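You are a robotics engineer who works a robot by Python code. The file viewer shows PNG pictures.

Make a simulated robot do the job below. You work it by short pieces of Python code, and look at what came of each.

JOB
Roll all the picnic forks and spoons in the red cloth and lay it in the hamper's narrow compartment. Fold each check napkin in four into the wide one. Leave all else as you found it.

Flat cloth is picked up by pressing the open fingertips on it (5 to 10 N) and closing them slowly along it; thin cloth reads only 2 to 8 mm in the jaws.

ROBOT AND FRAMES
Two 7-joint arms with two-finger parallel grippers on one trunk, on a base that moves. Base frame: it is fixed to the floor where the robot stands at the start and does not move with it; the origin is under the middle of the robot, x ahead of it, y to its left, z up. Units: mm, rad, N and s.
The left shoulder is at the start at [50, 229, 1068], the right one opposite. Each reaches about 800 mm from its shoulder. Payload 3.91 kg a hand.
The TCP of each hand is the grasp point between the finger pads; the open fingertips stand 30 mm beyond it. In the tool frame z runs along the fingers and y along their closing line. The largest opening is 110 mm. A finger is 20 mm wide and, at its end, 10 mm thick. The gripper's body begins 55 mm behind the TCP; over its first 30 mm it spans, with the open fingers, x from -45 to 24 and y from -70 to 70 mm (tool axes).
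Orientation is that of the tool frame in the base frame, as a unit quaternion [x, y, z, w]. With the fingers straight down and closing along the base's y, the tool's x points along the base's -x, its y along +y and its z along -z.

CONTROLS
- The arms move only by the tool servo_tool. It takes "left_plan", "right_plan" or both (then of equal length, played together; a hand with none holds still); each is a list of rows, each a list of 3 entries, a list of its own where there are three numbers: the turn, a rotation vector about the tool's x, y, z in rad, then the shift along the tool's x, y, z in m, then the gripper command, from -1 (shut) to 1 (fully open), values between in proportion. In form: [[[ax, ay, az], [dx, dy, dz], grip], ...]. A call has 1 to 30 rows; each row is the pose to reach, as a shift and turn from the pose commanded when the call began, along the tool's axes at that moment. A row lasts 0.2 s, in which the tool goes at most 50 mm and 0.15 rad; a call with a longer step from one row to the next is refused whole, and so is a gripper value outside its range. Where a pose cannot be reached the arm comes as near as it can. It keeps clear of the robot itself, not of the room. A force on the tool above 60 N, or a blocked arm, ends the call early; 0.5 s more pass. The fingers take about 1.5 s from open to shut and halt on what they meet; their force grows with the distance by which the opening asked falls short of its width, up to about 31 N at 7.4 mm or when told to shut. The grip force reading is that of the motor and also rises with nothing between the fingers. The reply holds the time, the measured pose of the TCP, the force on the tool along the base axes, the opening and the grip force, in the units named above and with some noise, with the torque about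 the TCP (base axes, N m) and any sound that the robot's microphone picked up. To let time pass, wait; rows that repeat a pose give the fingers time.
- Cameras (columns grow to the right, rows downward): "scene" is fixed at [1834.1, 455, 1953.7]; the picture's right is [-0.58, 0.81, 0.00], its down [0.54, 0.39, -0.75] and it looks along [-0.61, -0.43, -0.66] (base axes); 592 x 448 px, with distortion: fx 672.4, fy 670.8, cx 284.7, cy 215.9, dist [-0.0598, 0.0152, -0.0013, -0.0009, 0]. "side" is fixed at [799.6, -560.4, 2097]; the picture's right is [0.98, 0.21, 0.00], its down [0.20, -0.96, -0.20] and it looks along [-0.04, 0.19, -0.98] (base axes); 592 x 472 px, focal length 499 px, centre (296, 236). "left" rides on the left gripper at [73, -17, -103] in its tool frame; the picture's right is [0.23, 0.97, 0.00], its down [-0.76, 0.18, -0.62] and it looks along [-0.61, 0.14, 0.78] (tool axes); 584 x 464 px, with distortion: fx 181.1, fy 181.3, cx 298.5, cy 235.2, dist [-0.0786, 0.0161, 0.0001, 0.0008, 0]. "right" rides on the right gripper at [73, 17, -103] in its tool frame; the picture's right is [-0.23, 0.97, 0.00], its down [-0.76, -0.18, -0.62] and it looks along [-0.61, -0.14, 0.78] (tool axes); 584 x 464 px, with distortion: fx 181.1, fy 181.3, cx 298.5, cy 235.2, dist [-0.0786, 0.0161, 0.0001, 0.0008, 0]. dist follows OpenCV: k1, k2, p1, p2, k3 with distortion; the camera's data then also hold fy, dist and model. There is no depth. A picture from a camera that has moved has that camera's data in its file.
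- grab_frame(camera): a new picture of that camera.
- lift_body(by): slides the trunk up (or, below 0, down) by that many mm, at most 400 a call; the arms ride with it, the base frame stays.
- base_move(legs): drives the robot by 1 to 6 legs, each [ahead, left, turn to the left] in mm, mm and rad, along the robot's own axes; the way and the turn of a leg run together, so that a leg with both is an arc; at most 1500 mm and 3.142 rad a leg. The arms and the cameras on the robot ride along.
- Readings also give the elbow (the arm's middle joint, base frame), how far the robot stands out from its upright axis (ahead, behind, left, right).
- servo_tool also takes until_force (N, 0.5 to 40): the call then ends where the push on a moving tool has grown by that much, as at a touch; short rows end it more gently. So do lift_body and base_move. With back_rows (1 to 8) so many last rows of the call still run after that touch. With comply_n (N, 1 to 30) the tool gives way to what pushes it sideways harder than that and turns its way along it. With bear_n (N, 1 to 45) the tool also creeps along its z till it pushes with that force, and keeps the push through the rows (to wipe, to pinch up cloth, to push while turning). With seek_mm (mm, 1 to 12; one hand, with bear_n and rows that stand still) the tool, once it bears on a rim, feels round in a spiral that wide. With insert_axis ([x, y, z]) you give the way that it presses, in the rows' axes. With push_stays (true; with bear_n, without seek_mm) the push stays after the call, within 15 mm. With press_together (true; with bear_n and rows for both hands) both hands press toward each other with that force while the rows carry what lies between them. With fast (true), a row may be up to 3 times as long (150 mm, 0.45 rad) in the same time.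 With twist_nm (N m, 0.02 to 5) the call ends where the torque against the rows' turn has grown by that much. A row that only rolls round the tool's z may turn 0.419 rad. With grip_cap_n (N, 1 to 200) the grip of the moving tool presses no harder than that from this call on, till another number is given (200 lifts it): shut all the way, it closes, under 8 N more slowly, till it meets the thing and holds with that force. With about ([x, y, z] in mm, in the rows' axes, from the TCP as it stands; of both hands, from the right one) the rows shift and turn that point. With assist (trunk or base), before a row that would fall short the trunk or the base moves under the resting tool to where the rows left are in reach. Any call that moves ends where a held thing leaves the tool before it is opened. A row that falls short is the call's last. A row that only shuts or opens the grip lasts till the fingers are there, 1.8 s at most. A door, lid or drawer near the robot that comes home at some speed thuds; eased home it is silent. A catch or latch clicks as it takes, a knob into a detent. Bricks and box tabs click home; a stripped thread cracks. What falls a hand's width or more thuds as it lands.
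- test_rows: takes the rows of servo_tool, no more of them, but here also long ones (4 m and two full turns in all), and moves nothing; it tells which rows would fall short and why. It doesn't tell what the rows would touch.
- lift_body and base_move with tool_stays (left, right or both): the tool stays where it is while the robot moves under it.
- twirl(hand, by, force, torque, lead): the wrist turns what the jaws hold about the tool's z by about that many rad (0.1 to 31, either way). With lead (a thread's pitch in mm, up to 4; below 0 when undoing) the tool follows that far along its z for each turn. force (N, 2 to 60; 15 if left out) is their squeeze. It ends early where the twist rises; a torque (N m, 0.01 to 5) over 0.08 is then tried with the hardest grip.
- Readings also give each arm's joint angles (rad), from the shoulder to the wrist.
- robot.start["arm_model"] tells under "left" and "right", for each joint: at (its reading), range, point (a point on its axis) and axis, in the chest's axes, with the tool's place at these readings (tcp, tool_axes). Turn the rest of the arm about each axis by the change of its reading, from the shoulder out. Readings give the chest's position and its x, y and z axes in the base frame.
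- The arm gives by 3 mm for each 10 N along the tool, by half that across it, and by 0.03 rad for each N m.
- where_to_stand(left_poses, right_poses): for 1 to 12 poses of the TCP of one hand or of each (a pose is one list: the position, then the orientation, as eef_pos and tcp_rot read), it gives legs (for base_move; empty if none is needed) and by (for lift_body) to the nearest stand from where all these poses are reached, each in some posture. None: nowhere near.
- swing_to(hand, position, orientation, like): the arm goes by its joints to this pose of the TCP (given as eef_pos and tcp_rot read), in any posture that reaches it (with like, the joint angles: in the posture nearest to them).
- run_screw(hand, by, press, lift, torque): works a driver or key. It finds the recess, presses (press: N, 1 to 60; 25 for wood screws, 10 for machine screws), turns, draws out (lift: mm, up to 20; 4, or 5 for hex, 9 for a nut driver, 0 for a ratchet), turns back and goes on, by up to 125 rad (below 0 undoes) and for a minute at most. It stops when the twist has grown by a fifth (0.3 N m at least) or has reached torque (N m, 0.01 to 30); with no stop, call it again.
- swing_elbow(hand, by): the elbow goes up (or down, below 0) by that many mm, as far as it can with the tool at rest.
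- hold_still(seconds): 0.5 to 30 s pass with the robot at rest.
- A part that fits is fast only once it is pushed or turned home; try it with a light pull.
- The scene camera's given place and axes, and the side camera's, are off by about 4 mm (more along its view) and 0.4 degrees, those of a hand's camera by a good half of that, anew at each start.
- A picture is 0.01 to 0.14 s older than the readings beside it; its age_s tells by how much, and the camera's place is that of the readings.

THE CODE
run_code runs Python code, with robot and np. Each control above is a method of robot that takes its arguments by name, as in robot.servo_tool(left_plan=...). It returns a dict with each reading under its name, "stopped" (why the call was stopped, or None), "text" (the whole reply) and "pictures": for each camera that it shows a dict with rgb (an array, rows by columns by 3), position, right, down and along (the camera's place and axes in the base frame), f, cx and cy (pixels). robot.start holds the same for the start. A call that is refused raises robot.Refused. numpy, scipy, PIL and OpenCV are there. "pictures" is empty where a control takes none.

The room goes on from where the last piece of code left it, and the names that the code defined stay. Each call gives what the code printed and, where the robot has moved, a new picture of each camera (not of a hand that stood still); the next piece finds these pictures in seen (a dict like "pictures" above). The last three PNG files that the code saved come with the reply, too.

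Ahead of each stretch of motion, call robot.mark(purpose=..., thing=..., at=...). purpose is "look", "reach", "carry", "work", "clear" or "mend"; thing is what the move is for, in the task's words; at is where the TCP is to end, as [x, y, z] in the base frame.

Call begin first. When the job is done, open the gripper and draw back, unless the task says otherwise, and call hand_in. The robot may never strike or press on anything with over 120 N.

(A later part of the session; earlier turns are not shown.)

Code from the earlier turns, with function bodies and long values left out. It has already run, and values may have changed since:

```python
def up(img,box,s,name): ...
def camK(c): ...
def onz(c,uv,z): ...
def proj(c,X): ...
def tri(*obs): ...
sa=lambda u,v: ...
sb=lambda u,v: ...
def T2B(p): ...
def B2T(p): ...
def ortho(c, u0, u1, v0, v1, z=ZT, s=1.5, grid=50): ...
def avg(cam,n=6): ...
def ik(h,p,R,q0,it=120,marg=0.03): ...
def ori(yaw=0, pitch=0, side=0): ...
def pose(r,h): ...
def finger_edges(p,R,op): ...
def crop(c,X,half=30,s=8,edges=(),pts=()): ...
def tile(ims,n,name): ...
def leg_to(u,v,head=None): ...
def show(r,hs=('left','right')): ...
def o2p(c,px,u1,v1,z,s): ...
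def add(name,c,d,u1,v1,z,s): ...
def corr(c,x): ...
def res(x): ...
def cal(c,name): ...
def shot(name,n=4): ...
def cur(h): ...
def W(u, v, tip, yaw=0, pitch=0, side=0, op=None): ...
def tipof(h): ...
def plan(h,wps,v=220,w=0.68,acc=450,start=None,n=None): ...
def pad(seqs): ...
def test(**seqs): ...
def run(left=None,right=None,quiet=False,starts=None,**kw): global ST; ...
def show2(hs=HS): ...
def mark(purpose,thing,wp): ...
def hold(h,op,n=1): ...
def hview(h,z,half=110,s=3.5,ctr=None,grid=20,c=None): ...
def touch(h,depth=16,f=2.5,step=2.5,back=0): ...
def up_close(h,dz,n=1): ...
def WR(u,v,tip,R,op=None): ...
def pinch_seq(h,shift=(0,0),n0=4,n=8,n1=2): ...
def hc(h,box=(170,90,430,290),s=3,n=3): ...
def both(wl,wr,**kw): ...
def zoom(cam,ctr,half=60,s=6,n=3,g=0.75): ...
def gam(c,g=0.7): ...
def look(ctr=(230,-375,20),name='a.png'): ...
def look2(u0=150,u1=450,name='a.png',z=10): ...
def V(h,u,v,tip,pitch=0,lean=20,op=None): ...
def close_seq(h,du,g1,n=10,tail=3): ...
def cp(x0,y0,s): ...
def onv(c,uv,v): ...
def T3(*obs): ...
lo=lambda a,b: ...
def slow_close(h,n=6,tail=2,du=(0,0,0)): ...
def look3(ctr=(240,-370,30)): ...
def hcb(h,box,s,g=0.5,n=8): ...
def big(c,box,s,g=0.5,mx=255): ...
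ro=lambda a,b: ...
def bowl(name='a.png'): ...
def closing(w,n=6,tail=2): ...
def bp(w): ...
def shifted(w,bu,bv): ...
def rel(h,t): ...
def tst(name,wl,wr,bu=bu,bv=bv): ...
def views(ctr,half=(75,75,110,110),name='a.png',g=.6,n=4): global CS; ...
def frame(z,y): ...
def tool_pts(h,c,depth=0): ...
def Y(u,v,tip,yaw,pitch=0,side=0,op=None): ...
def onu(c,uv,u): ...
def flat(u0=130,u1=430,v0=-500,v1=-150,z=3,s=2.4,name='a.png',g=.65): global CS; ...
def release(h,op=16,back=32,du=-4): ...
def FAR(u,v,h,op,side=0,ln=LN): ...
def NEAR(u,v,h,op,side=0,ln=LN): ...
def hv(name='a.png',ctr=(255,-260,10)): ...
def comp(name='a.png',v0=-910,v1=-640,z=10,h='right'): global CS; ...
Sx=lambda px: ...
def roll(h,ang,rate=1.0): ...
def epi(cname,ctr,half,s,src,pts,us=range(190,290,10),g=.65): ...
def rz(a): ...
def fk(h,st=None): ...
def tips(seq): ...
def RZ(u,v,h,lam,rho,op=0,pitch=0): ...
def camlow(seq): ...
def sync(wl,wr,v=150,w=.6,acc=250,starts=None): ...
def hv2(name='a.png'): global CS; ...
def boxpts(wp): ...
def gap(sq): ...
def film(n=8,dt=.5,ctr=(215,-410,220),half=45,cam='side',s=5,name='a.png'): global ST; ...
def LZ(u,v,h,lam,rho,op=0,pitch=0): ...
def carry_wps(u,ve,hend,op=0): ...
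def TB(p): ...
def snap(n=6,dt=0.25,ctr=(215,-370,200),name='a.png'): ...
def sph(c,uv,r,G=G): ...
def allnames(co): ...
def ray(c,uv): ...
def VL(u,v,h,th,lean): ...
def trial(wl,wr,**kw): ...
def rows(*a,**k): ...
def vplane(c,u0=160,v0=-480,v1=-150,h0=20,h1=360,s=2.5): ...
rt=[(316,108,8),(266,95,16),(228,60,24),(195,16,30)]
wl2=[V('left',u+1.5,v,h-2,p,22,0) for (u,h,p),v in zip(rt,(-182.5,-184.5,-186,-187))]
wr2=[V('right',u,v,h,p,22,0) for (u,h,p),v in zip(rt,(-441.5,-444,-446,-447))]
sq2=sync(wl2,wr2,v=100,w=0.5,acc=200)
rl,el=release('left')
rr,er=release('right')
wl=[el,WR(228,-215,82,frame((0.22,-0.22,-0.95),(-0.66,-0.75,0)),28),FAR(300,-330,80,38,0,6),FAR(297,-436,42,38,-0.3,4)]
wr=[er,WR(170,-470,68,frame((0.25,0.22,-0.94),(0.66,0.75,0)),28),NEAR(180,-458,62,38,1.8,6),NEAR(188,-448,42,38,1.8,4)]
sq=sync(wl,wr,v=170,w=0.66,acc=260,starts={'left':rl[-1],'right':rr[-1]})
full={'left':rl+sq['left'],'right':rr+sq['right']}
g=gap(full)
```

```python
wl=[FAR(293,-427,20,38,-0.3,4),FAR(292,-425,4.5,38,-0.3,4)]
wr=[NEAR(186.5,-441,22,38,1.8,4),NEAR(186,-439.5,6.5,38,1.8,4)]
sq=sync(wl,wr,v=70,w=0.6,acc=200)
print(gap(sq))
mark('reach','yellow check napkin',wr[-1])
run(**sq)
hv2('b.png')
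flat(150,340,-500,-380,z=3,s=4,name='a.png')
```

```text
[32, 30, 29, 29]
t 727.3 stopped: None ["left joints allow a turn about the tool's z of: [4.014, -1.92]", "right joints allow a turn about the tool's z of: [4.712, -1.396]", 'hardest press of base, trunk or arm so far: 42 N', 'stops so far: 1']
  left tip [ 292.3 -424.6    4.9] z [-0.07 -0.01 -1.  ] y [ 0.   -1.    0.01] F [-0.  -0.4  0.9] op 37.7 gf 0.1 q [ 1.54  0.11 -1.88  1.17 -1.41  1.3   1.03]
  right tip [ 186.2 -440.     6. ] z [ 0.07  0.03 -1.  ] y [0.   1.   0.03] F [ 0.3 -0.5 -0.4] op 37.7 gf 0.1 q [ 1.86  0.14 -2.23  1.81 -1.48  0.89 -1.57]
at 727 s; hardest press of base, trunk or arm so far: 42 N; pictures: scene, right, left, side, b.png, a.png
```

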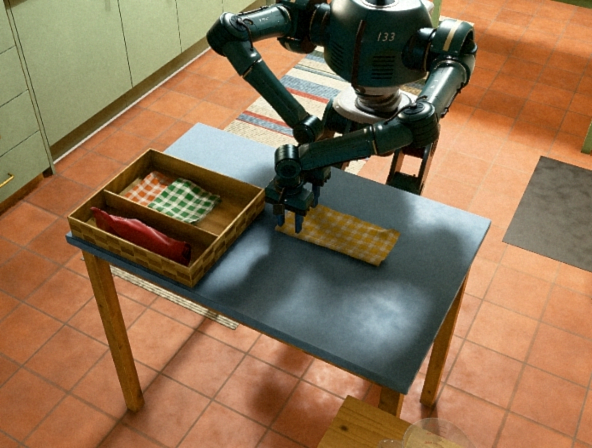

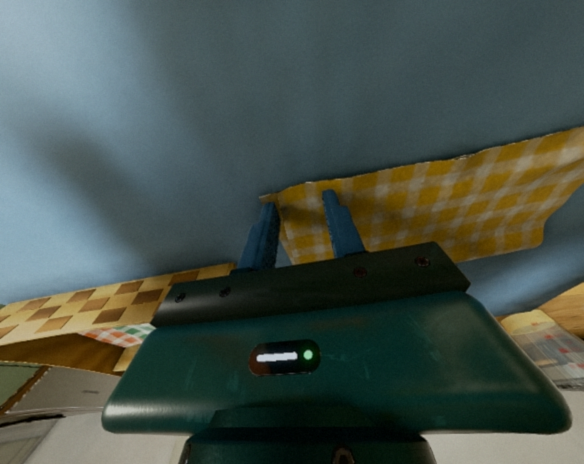

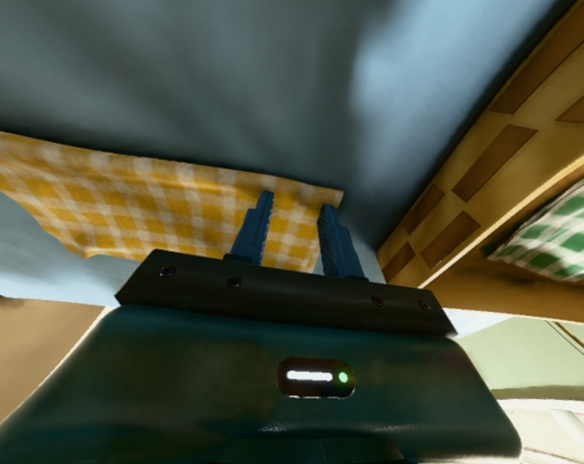

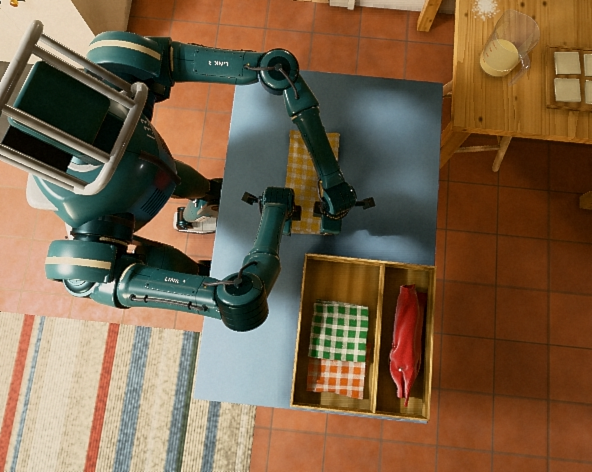

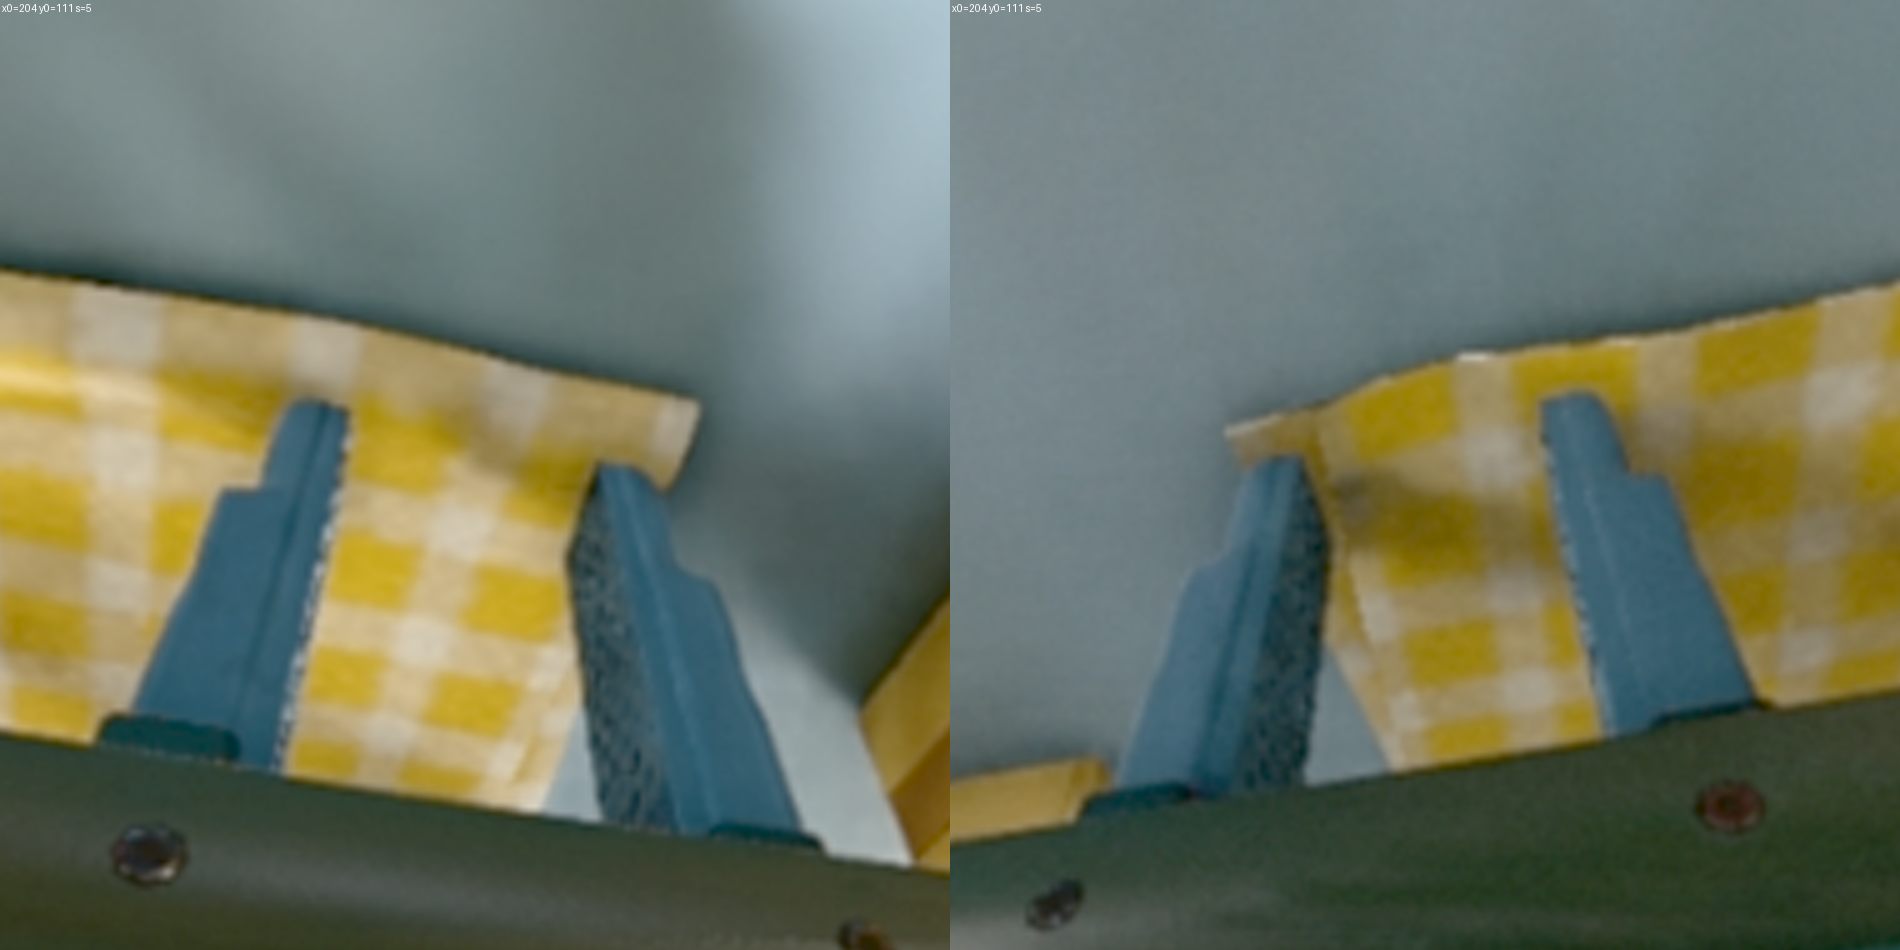

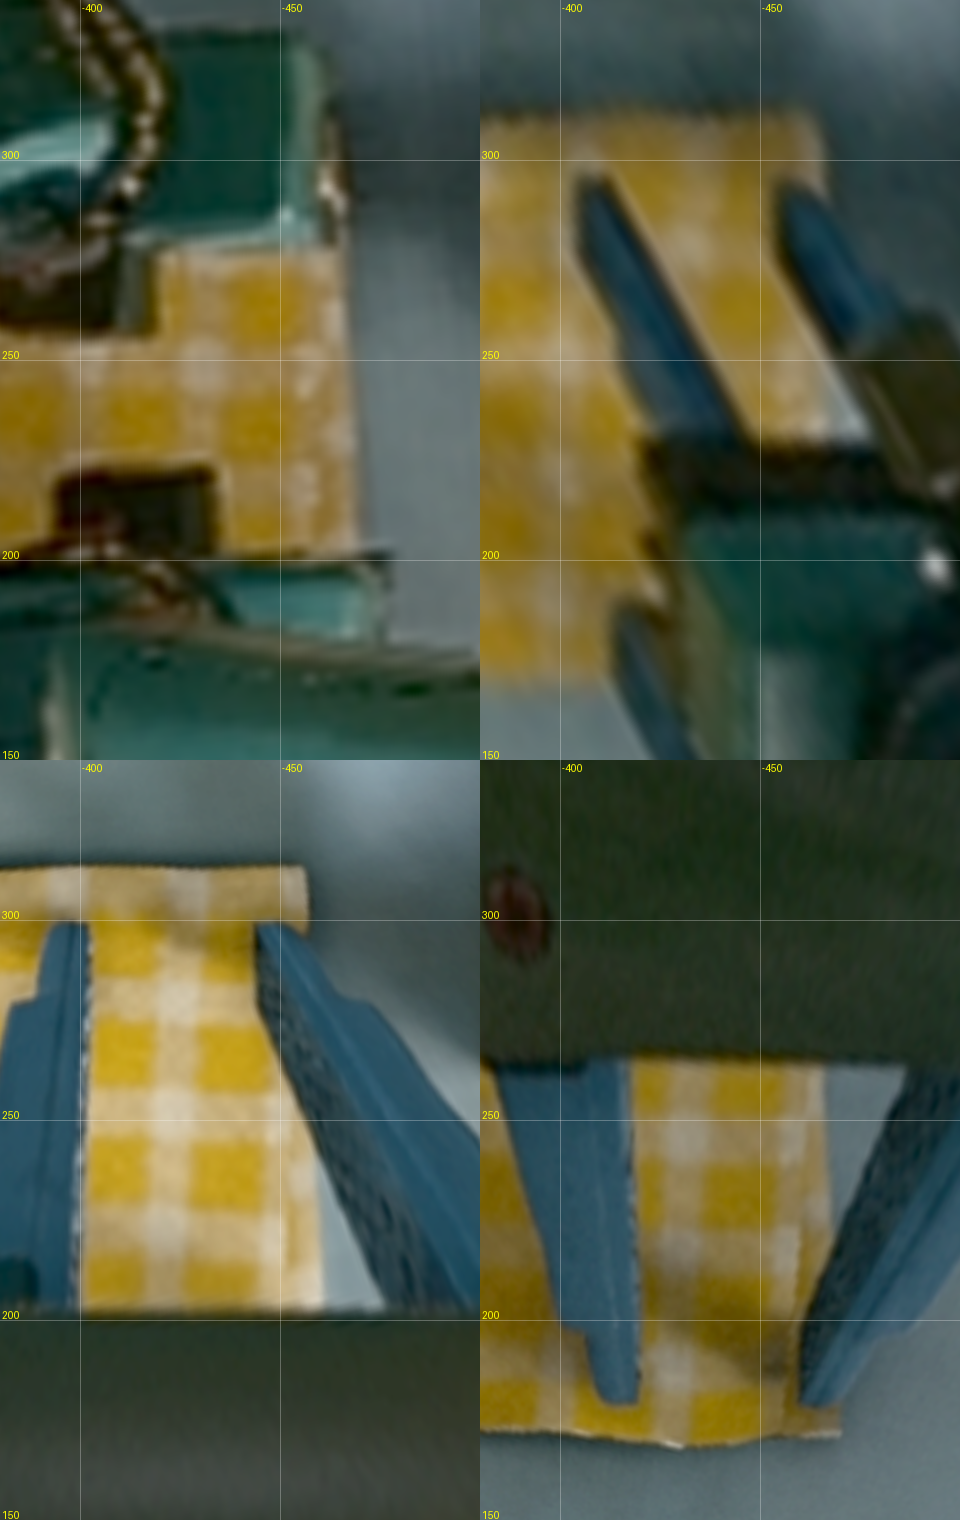

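```python
pl=pinch_seq('left',(0,13),n0=4); pr=pinch_seq('right',(0,16),n0=4)
mark('work','yellow check napkin',pr[-1])
run(left=pl,right=pr,bear_n=8)
hv2('b.png')
flat(150,340,-490,-350,z=3,s=4,name='a.png')
```

```text
t 730.3 stopped: None ["left joints allow a turn about the tool's z of: [4.014, -1.92]", "right joints allow a turn about the tool's z of: [4.712, -1.396]", 'hardest press of base, trunk or arm so far: 42 N', 'stops so far: 1']
  left tip [ 292.2 -413.4   -1. ] z [-0.06 -0.01 -1.  ] y [-0.01 -1.    0.01] F [ 0.4 -2.2  8.1] op 1.8 gf 31.3 q [ 1.53  0.14 -1.89  1.2  -1.43  1.28  1.03]
  right tip [ 186.6 -423.7    1.7] z [ 0.07  0.03 -1.  ] y [0.   1.   0.03] F [ 0.2 -2.9  8.3] op 8.6 gf 29.4 q [ 1.84  0.09 -2.21  1.76 -1.47  0.9  -1.57]
at 730 s; hardest press of base, trunk or arm so far: 42 N; pictures: scene, right, left, side, b.png, a.png
```

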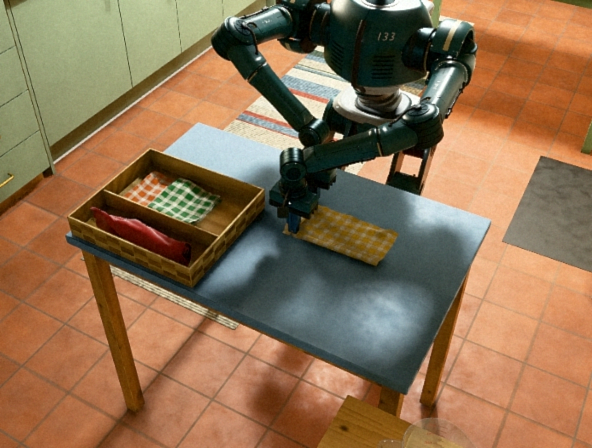

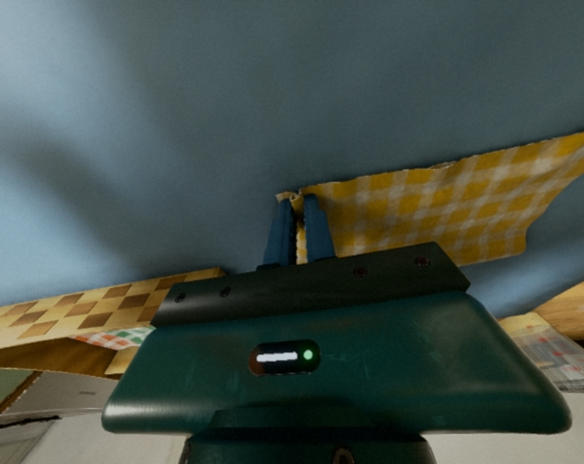

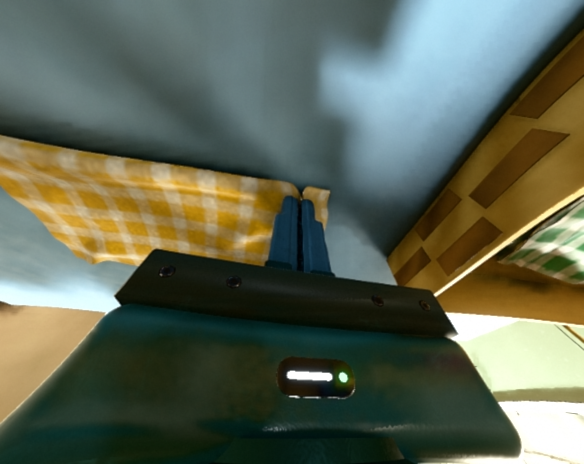

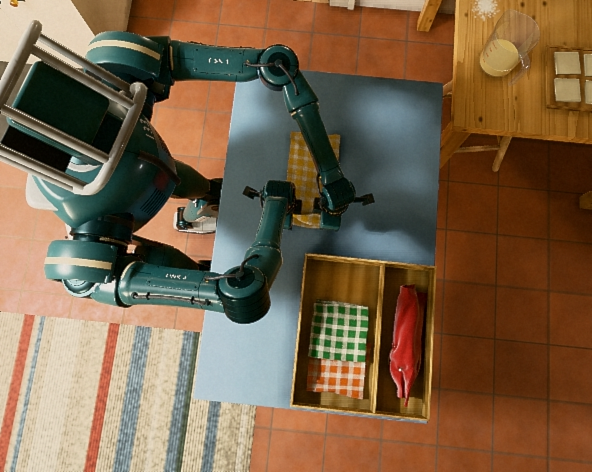

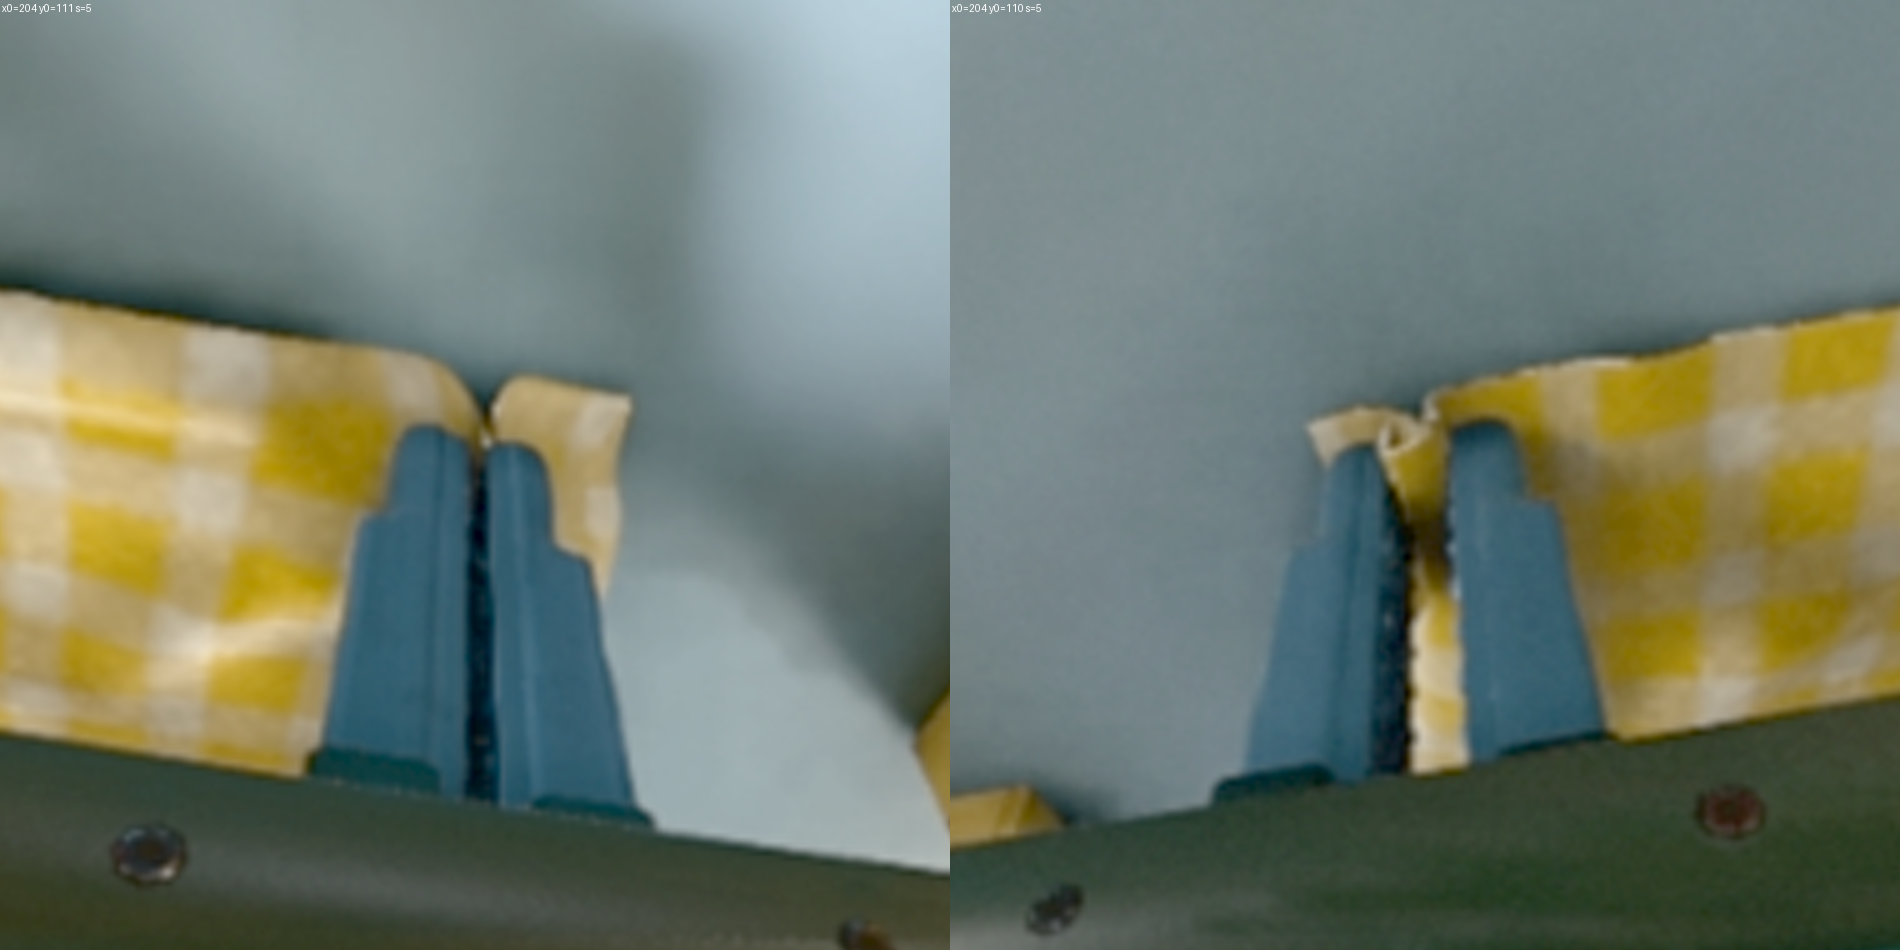

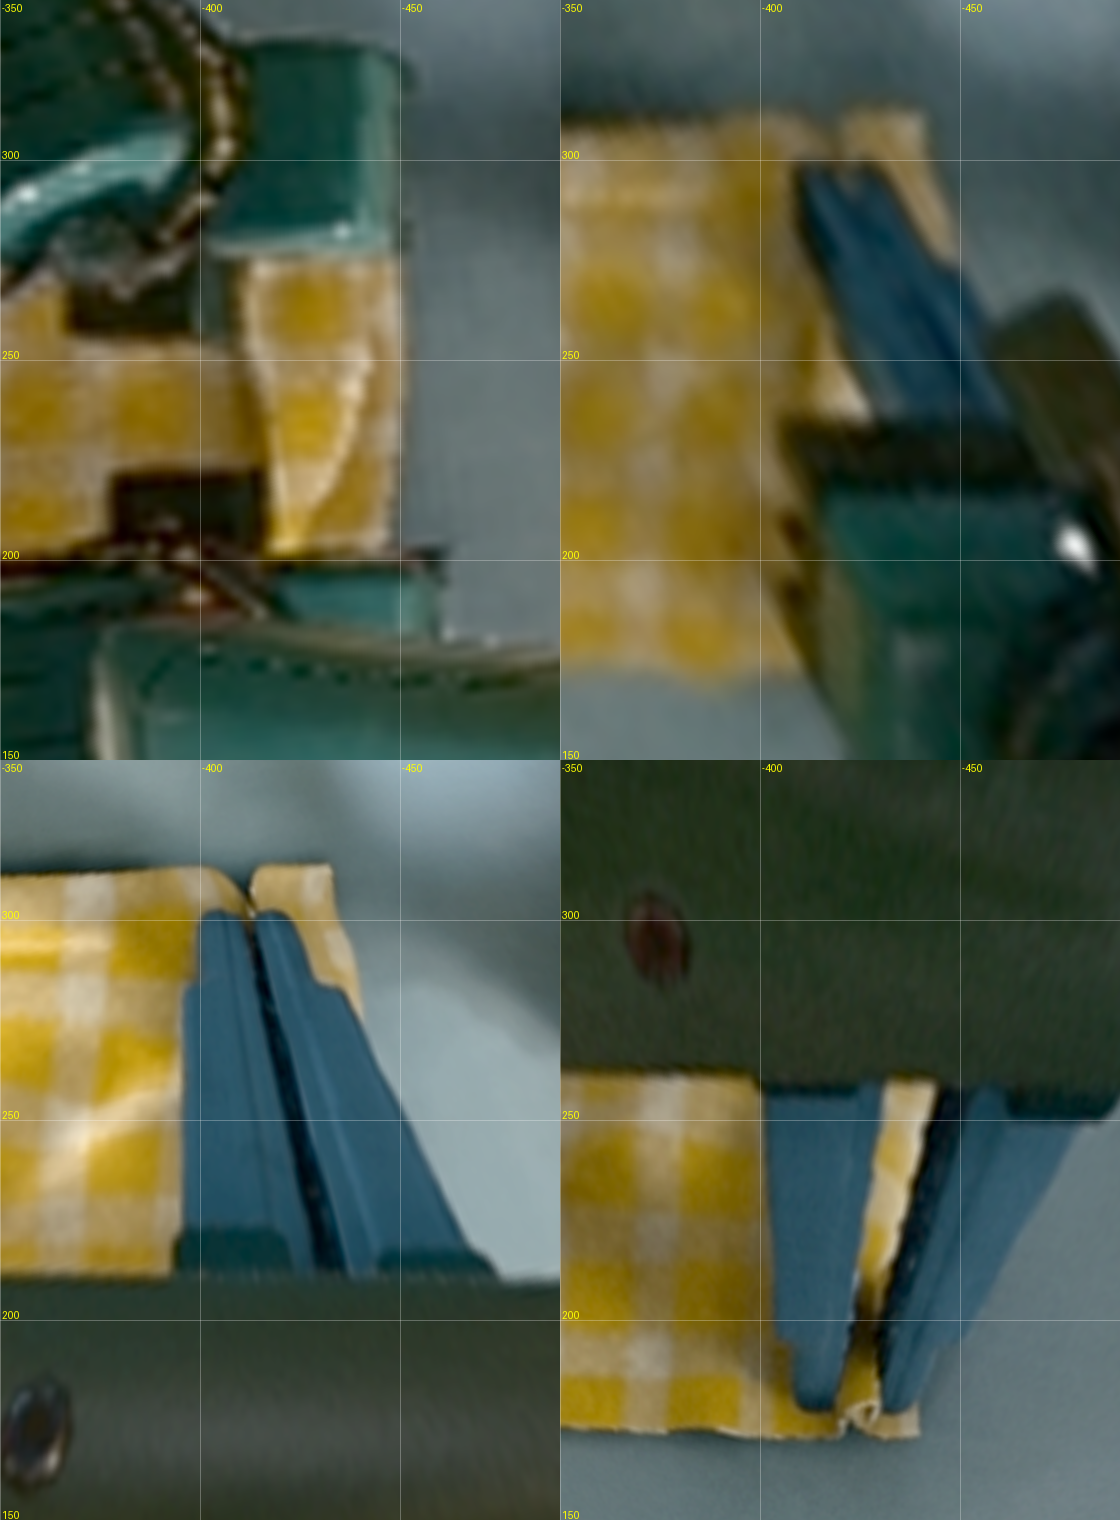

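```python
arc=[(-421,30,2),(-399,60,3)]
wl=[FAR(292,v+10.5,h-3,0,0,4) for v,h,s in arc]
wr=[NEAR(186.5,v,h,0,s,4) for v,h,s in arc]
sq=sync(wl,wr,v=70,w=0.6,acc=160)
mark('work','yellow check napkin',NEAR(186.5,-240.5,14.5,0,6,4))
run(**sq,grip_cap_n=22)
hv2('b.png')
views((245,-400,30),(50,45,130,130),'a.png',g=0.6,n=4)
```

```text
t 732.0 stopped: None ["left joints allow a turn about the tool's z of: [4.014, -2.269]", "right joints allow a turn about the tool's z of: [5.061, -1.396]", 'hardest press of base, trunk or arm so far: 42 N', 'stops so far: 1']
  left tip [ 291.7 -387.1   53.5] z [-0.08  0.   -1.  ] y [ 0. -1. -0.] F [ 0.2 -0.3  0.7] op 1.8 gf 18.3 q [ 1.63  0.24 -1.85  1.3  -1.37  1.37  1.03]
  right tip [ 186.1 -399.3   56.7] z [ 0.07  0.06 -1.  ] y [-0.    1.    0.06] F [ 0.3 -0.7 -0.6] op 9.1 gf 20.6 q [ 1.92  0.1  -2.1   1.78 -1.37  0.98 -1.6 ]
at 732 s; hardest press of base, trunk or arm so far: 42 N; pictures: scene, right, left, side, b.png, a.png
```

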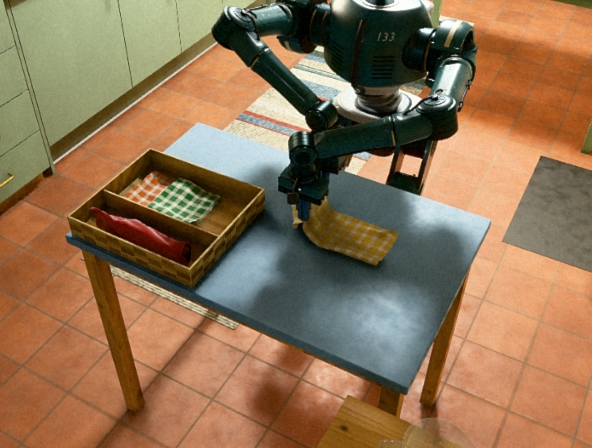

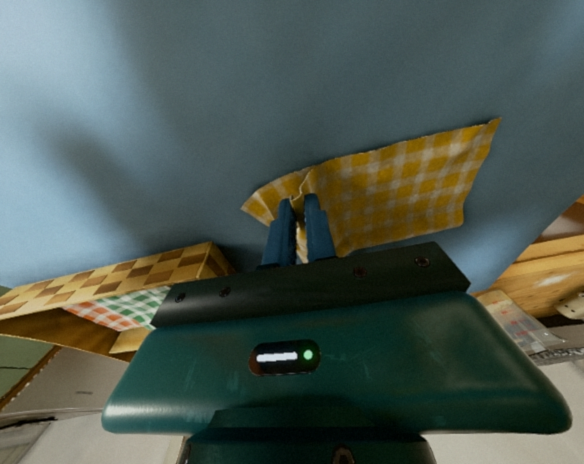

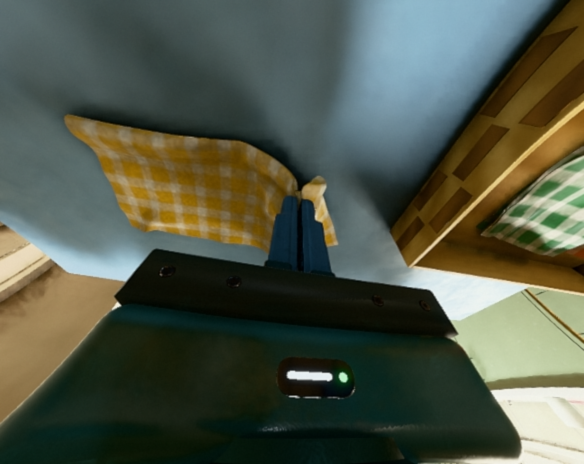

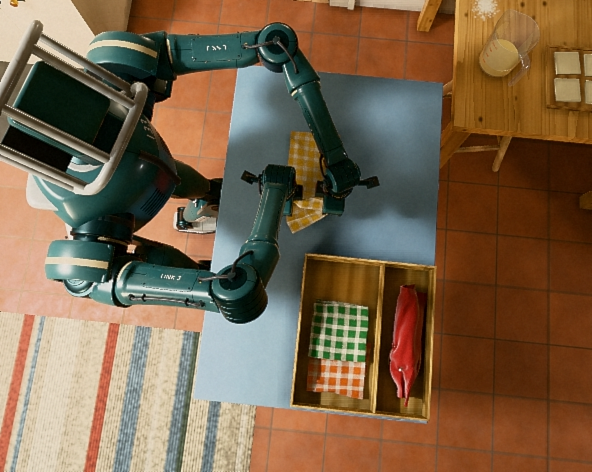

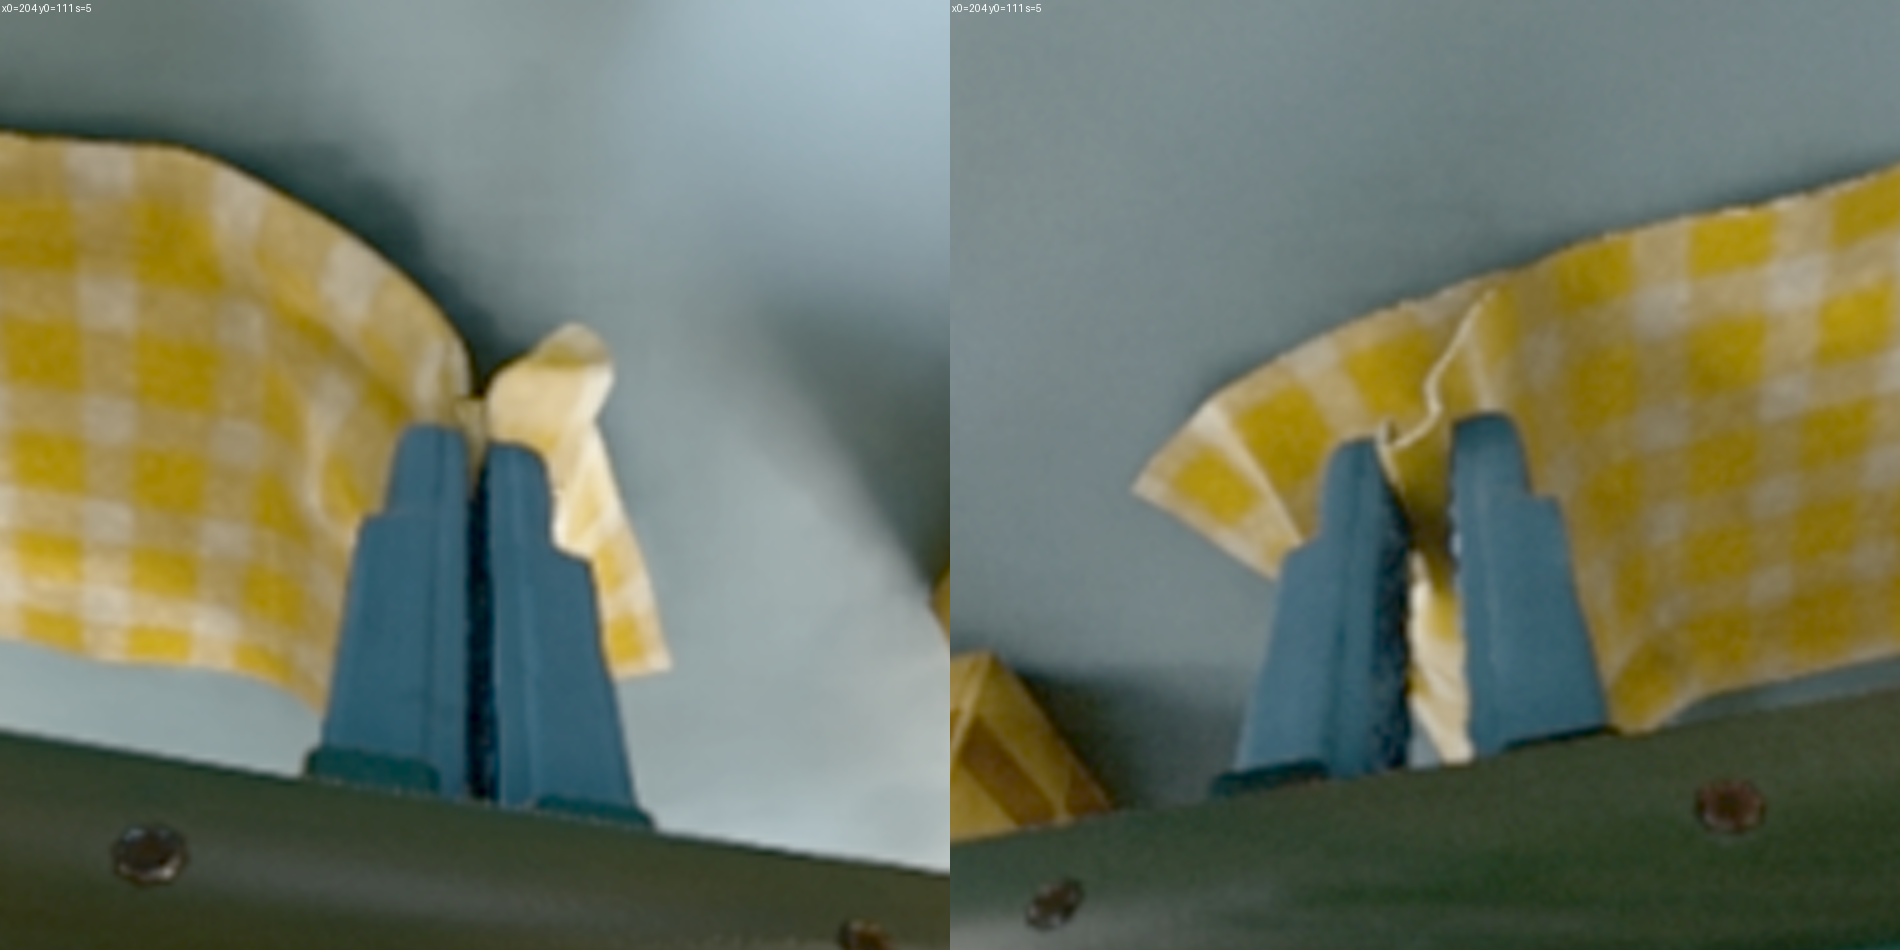

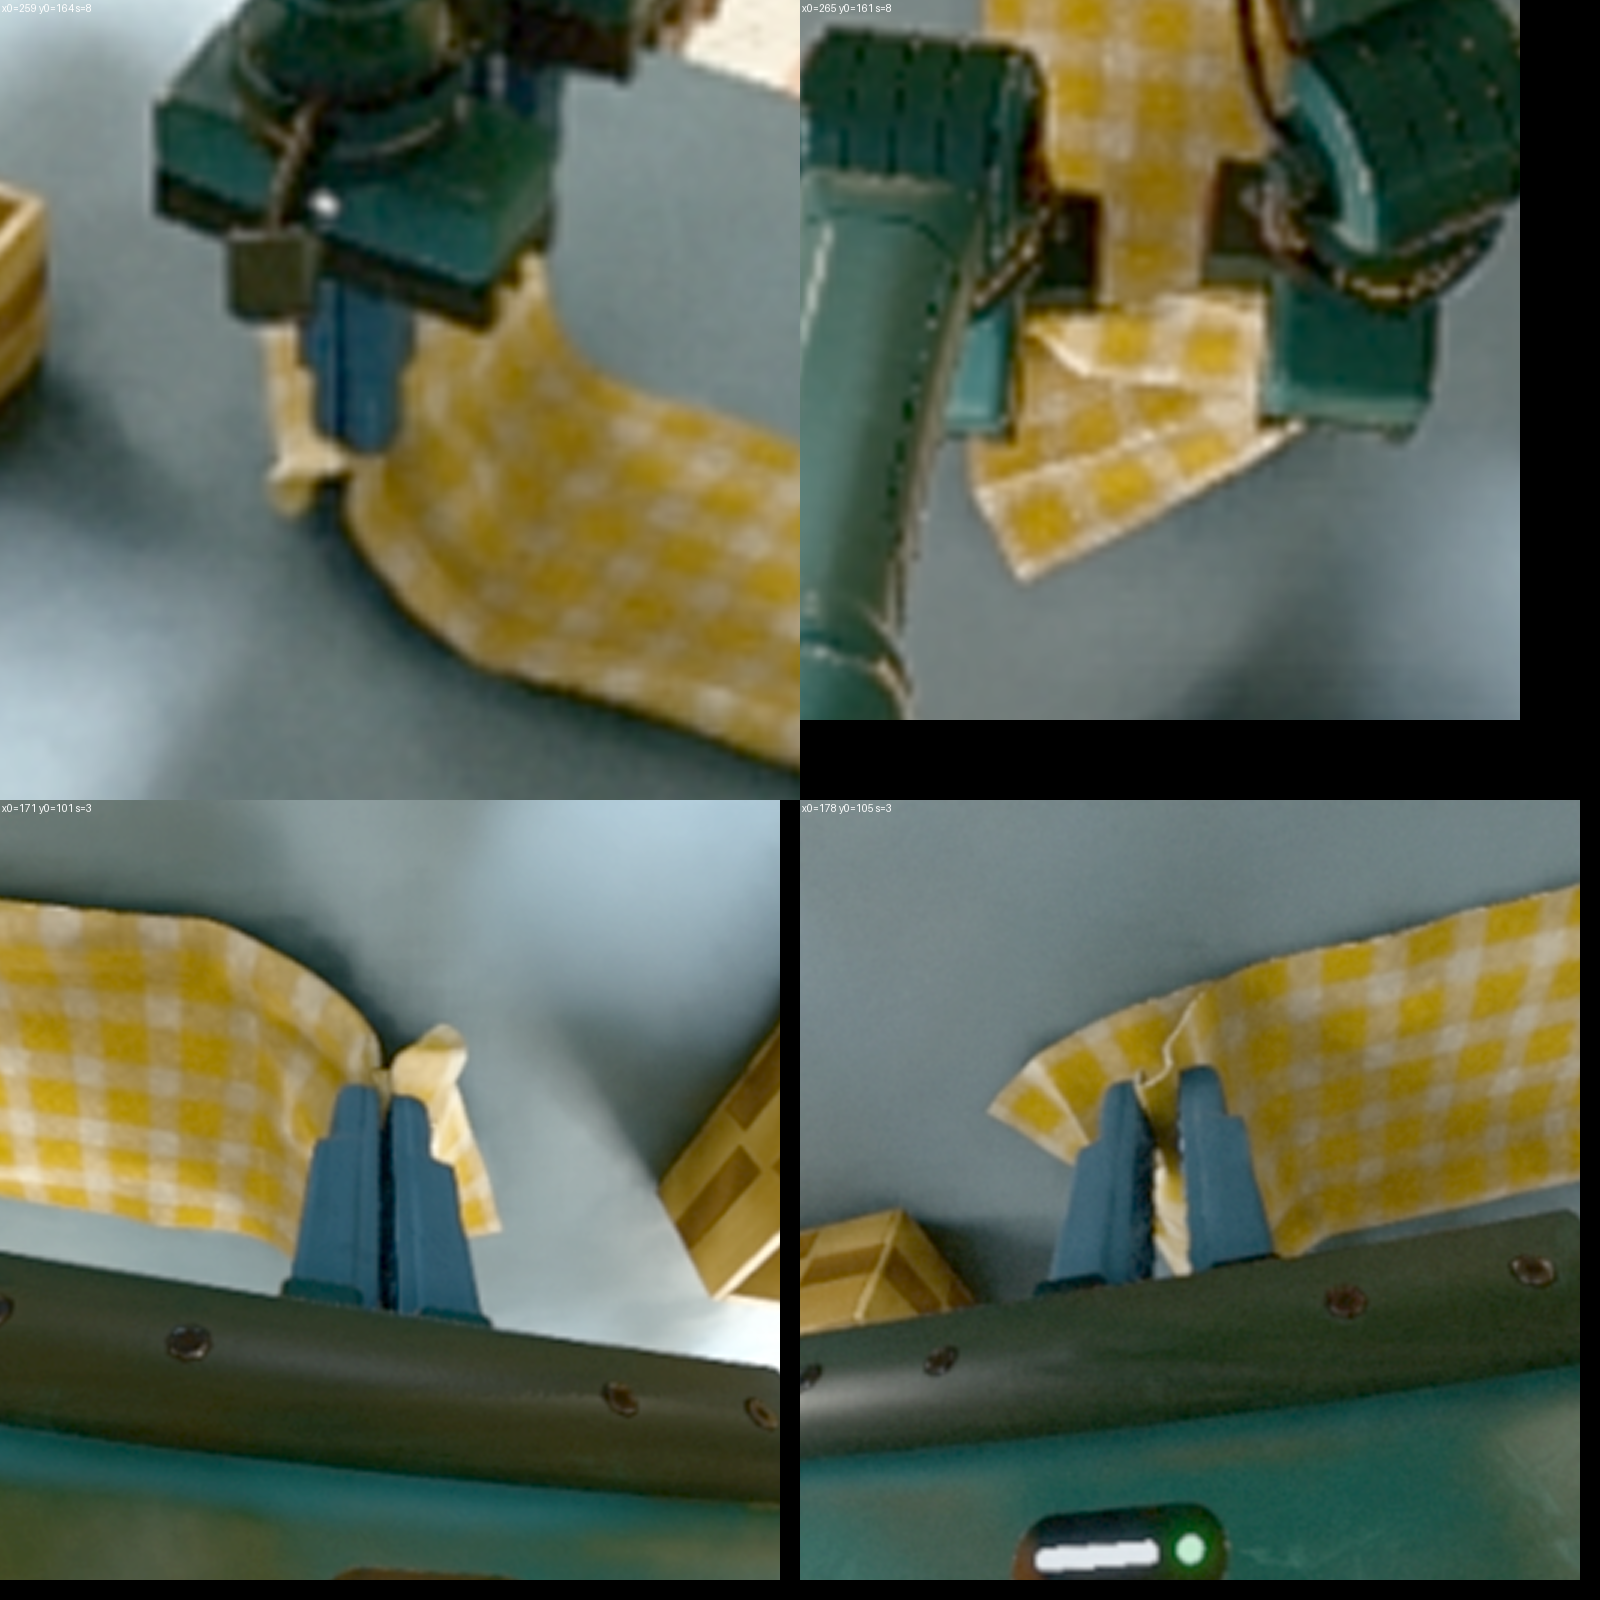

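```python
wl=[FAR(292,-409,27,0,0,4),FAR(292,-416,3,0,0,4)]
wr=[NEAR(186,-420,30,0,2,4),NEAR(185,-427,8,0,1,4)]
sq=sync(wl,wr,v=70,w=0.6,acc=160)
ro_=[NEAR(185,-427-13*k,8+2*k,9+29*k,0.8,4) for k in (0.15,0.35,0.55,0.75,0.92,1.0,1.0)]
mark('mend','yellow check napkin',ro_[-1])
run(left=sq['left']+[wl[-1]]*len(ro_),right=sq['right']+ro_)
hv2('b.png')
flat(150,340,-490,-350,z=3,s=4,name='a.png')
```

```text
t 734.7 stopped: None ["left joints allow a turn about the tool's z of: [4.014, -1.92]", "right joints allow a turn about the tool's z of: [4.712, -1.396]", 'hardest press of base, trunk or arm so far: 42 N', 'stops so far: 1']
  left tip [ 292.  -415.3    3.2] z [-0.07 -0.   -1.  ] y [ 0. -1.  0.] F [-0.2 -0.5  0.9] op 1.8 gf 19.0 q [ 1.54  0.14 -1.88  1.2  -1.42  1.3   1.04]
  right tip [ 185.4 -439.7    9.9] z [ 0.08  0.01 -1.  ] y [-0.    1.    0.01] F [ 0.4 -0.6 -0.5] op 38.2 gf 0.0 q [ 1.87  0.13 -2.22  1.82 -1.48  0.91 -1.56]
at 735 s; hardest press of base, trunk or arm so far: 42 N; pictures: scene, right, left, side, b.png, a.png
```

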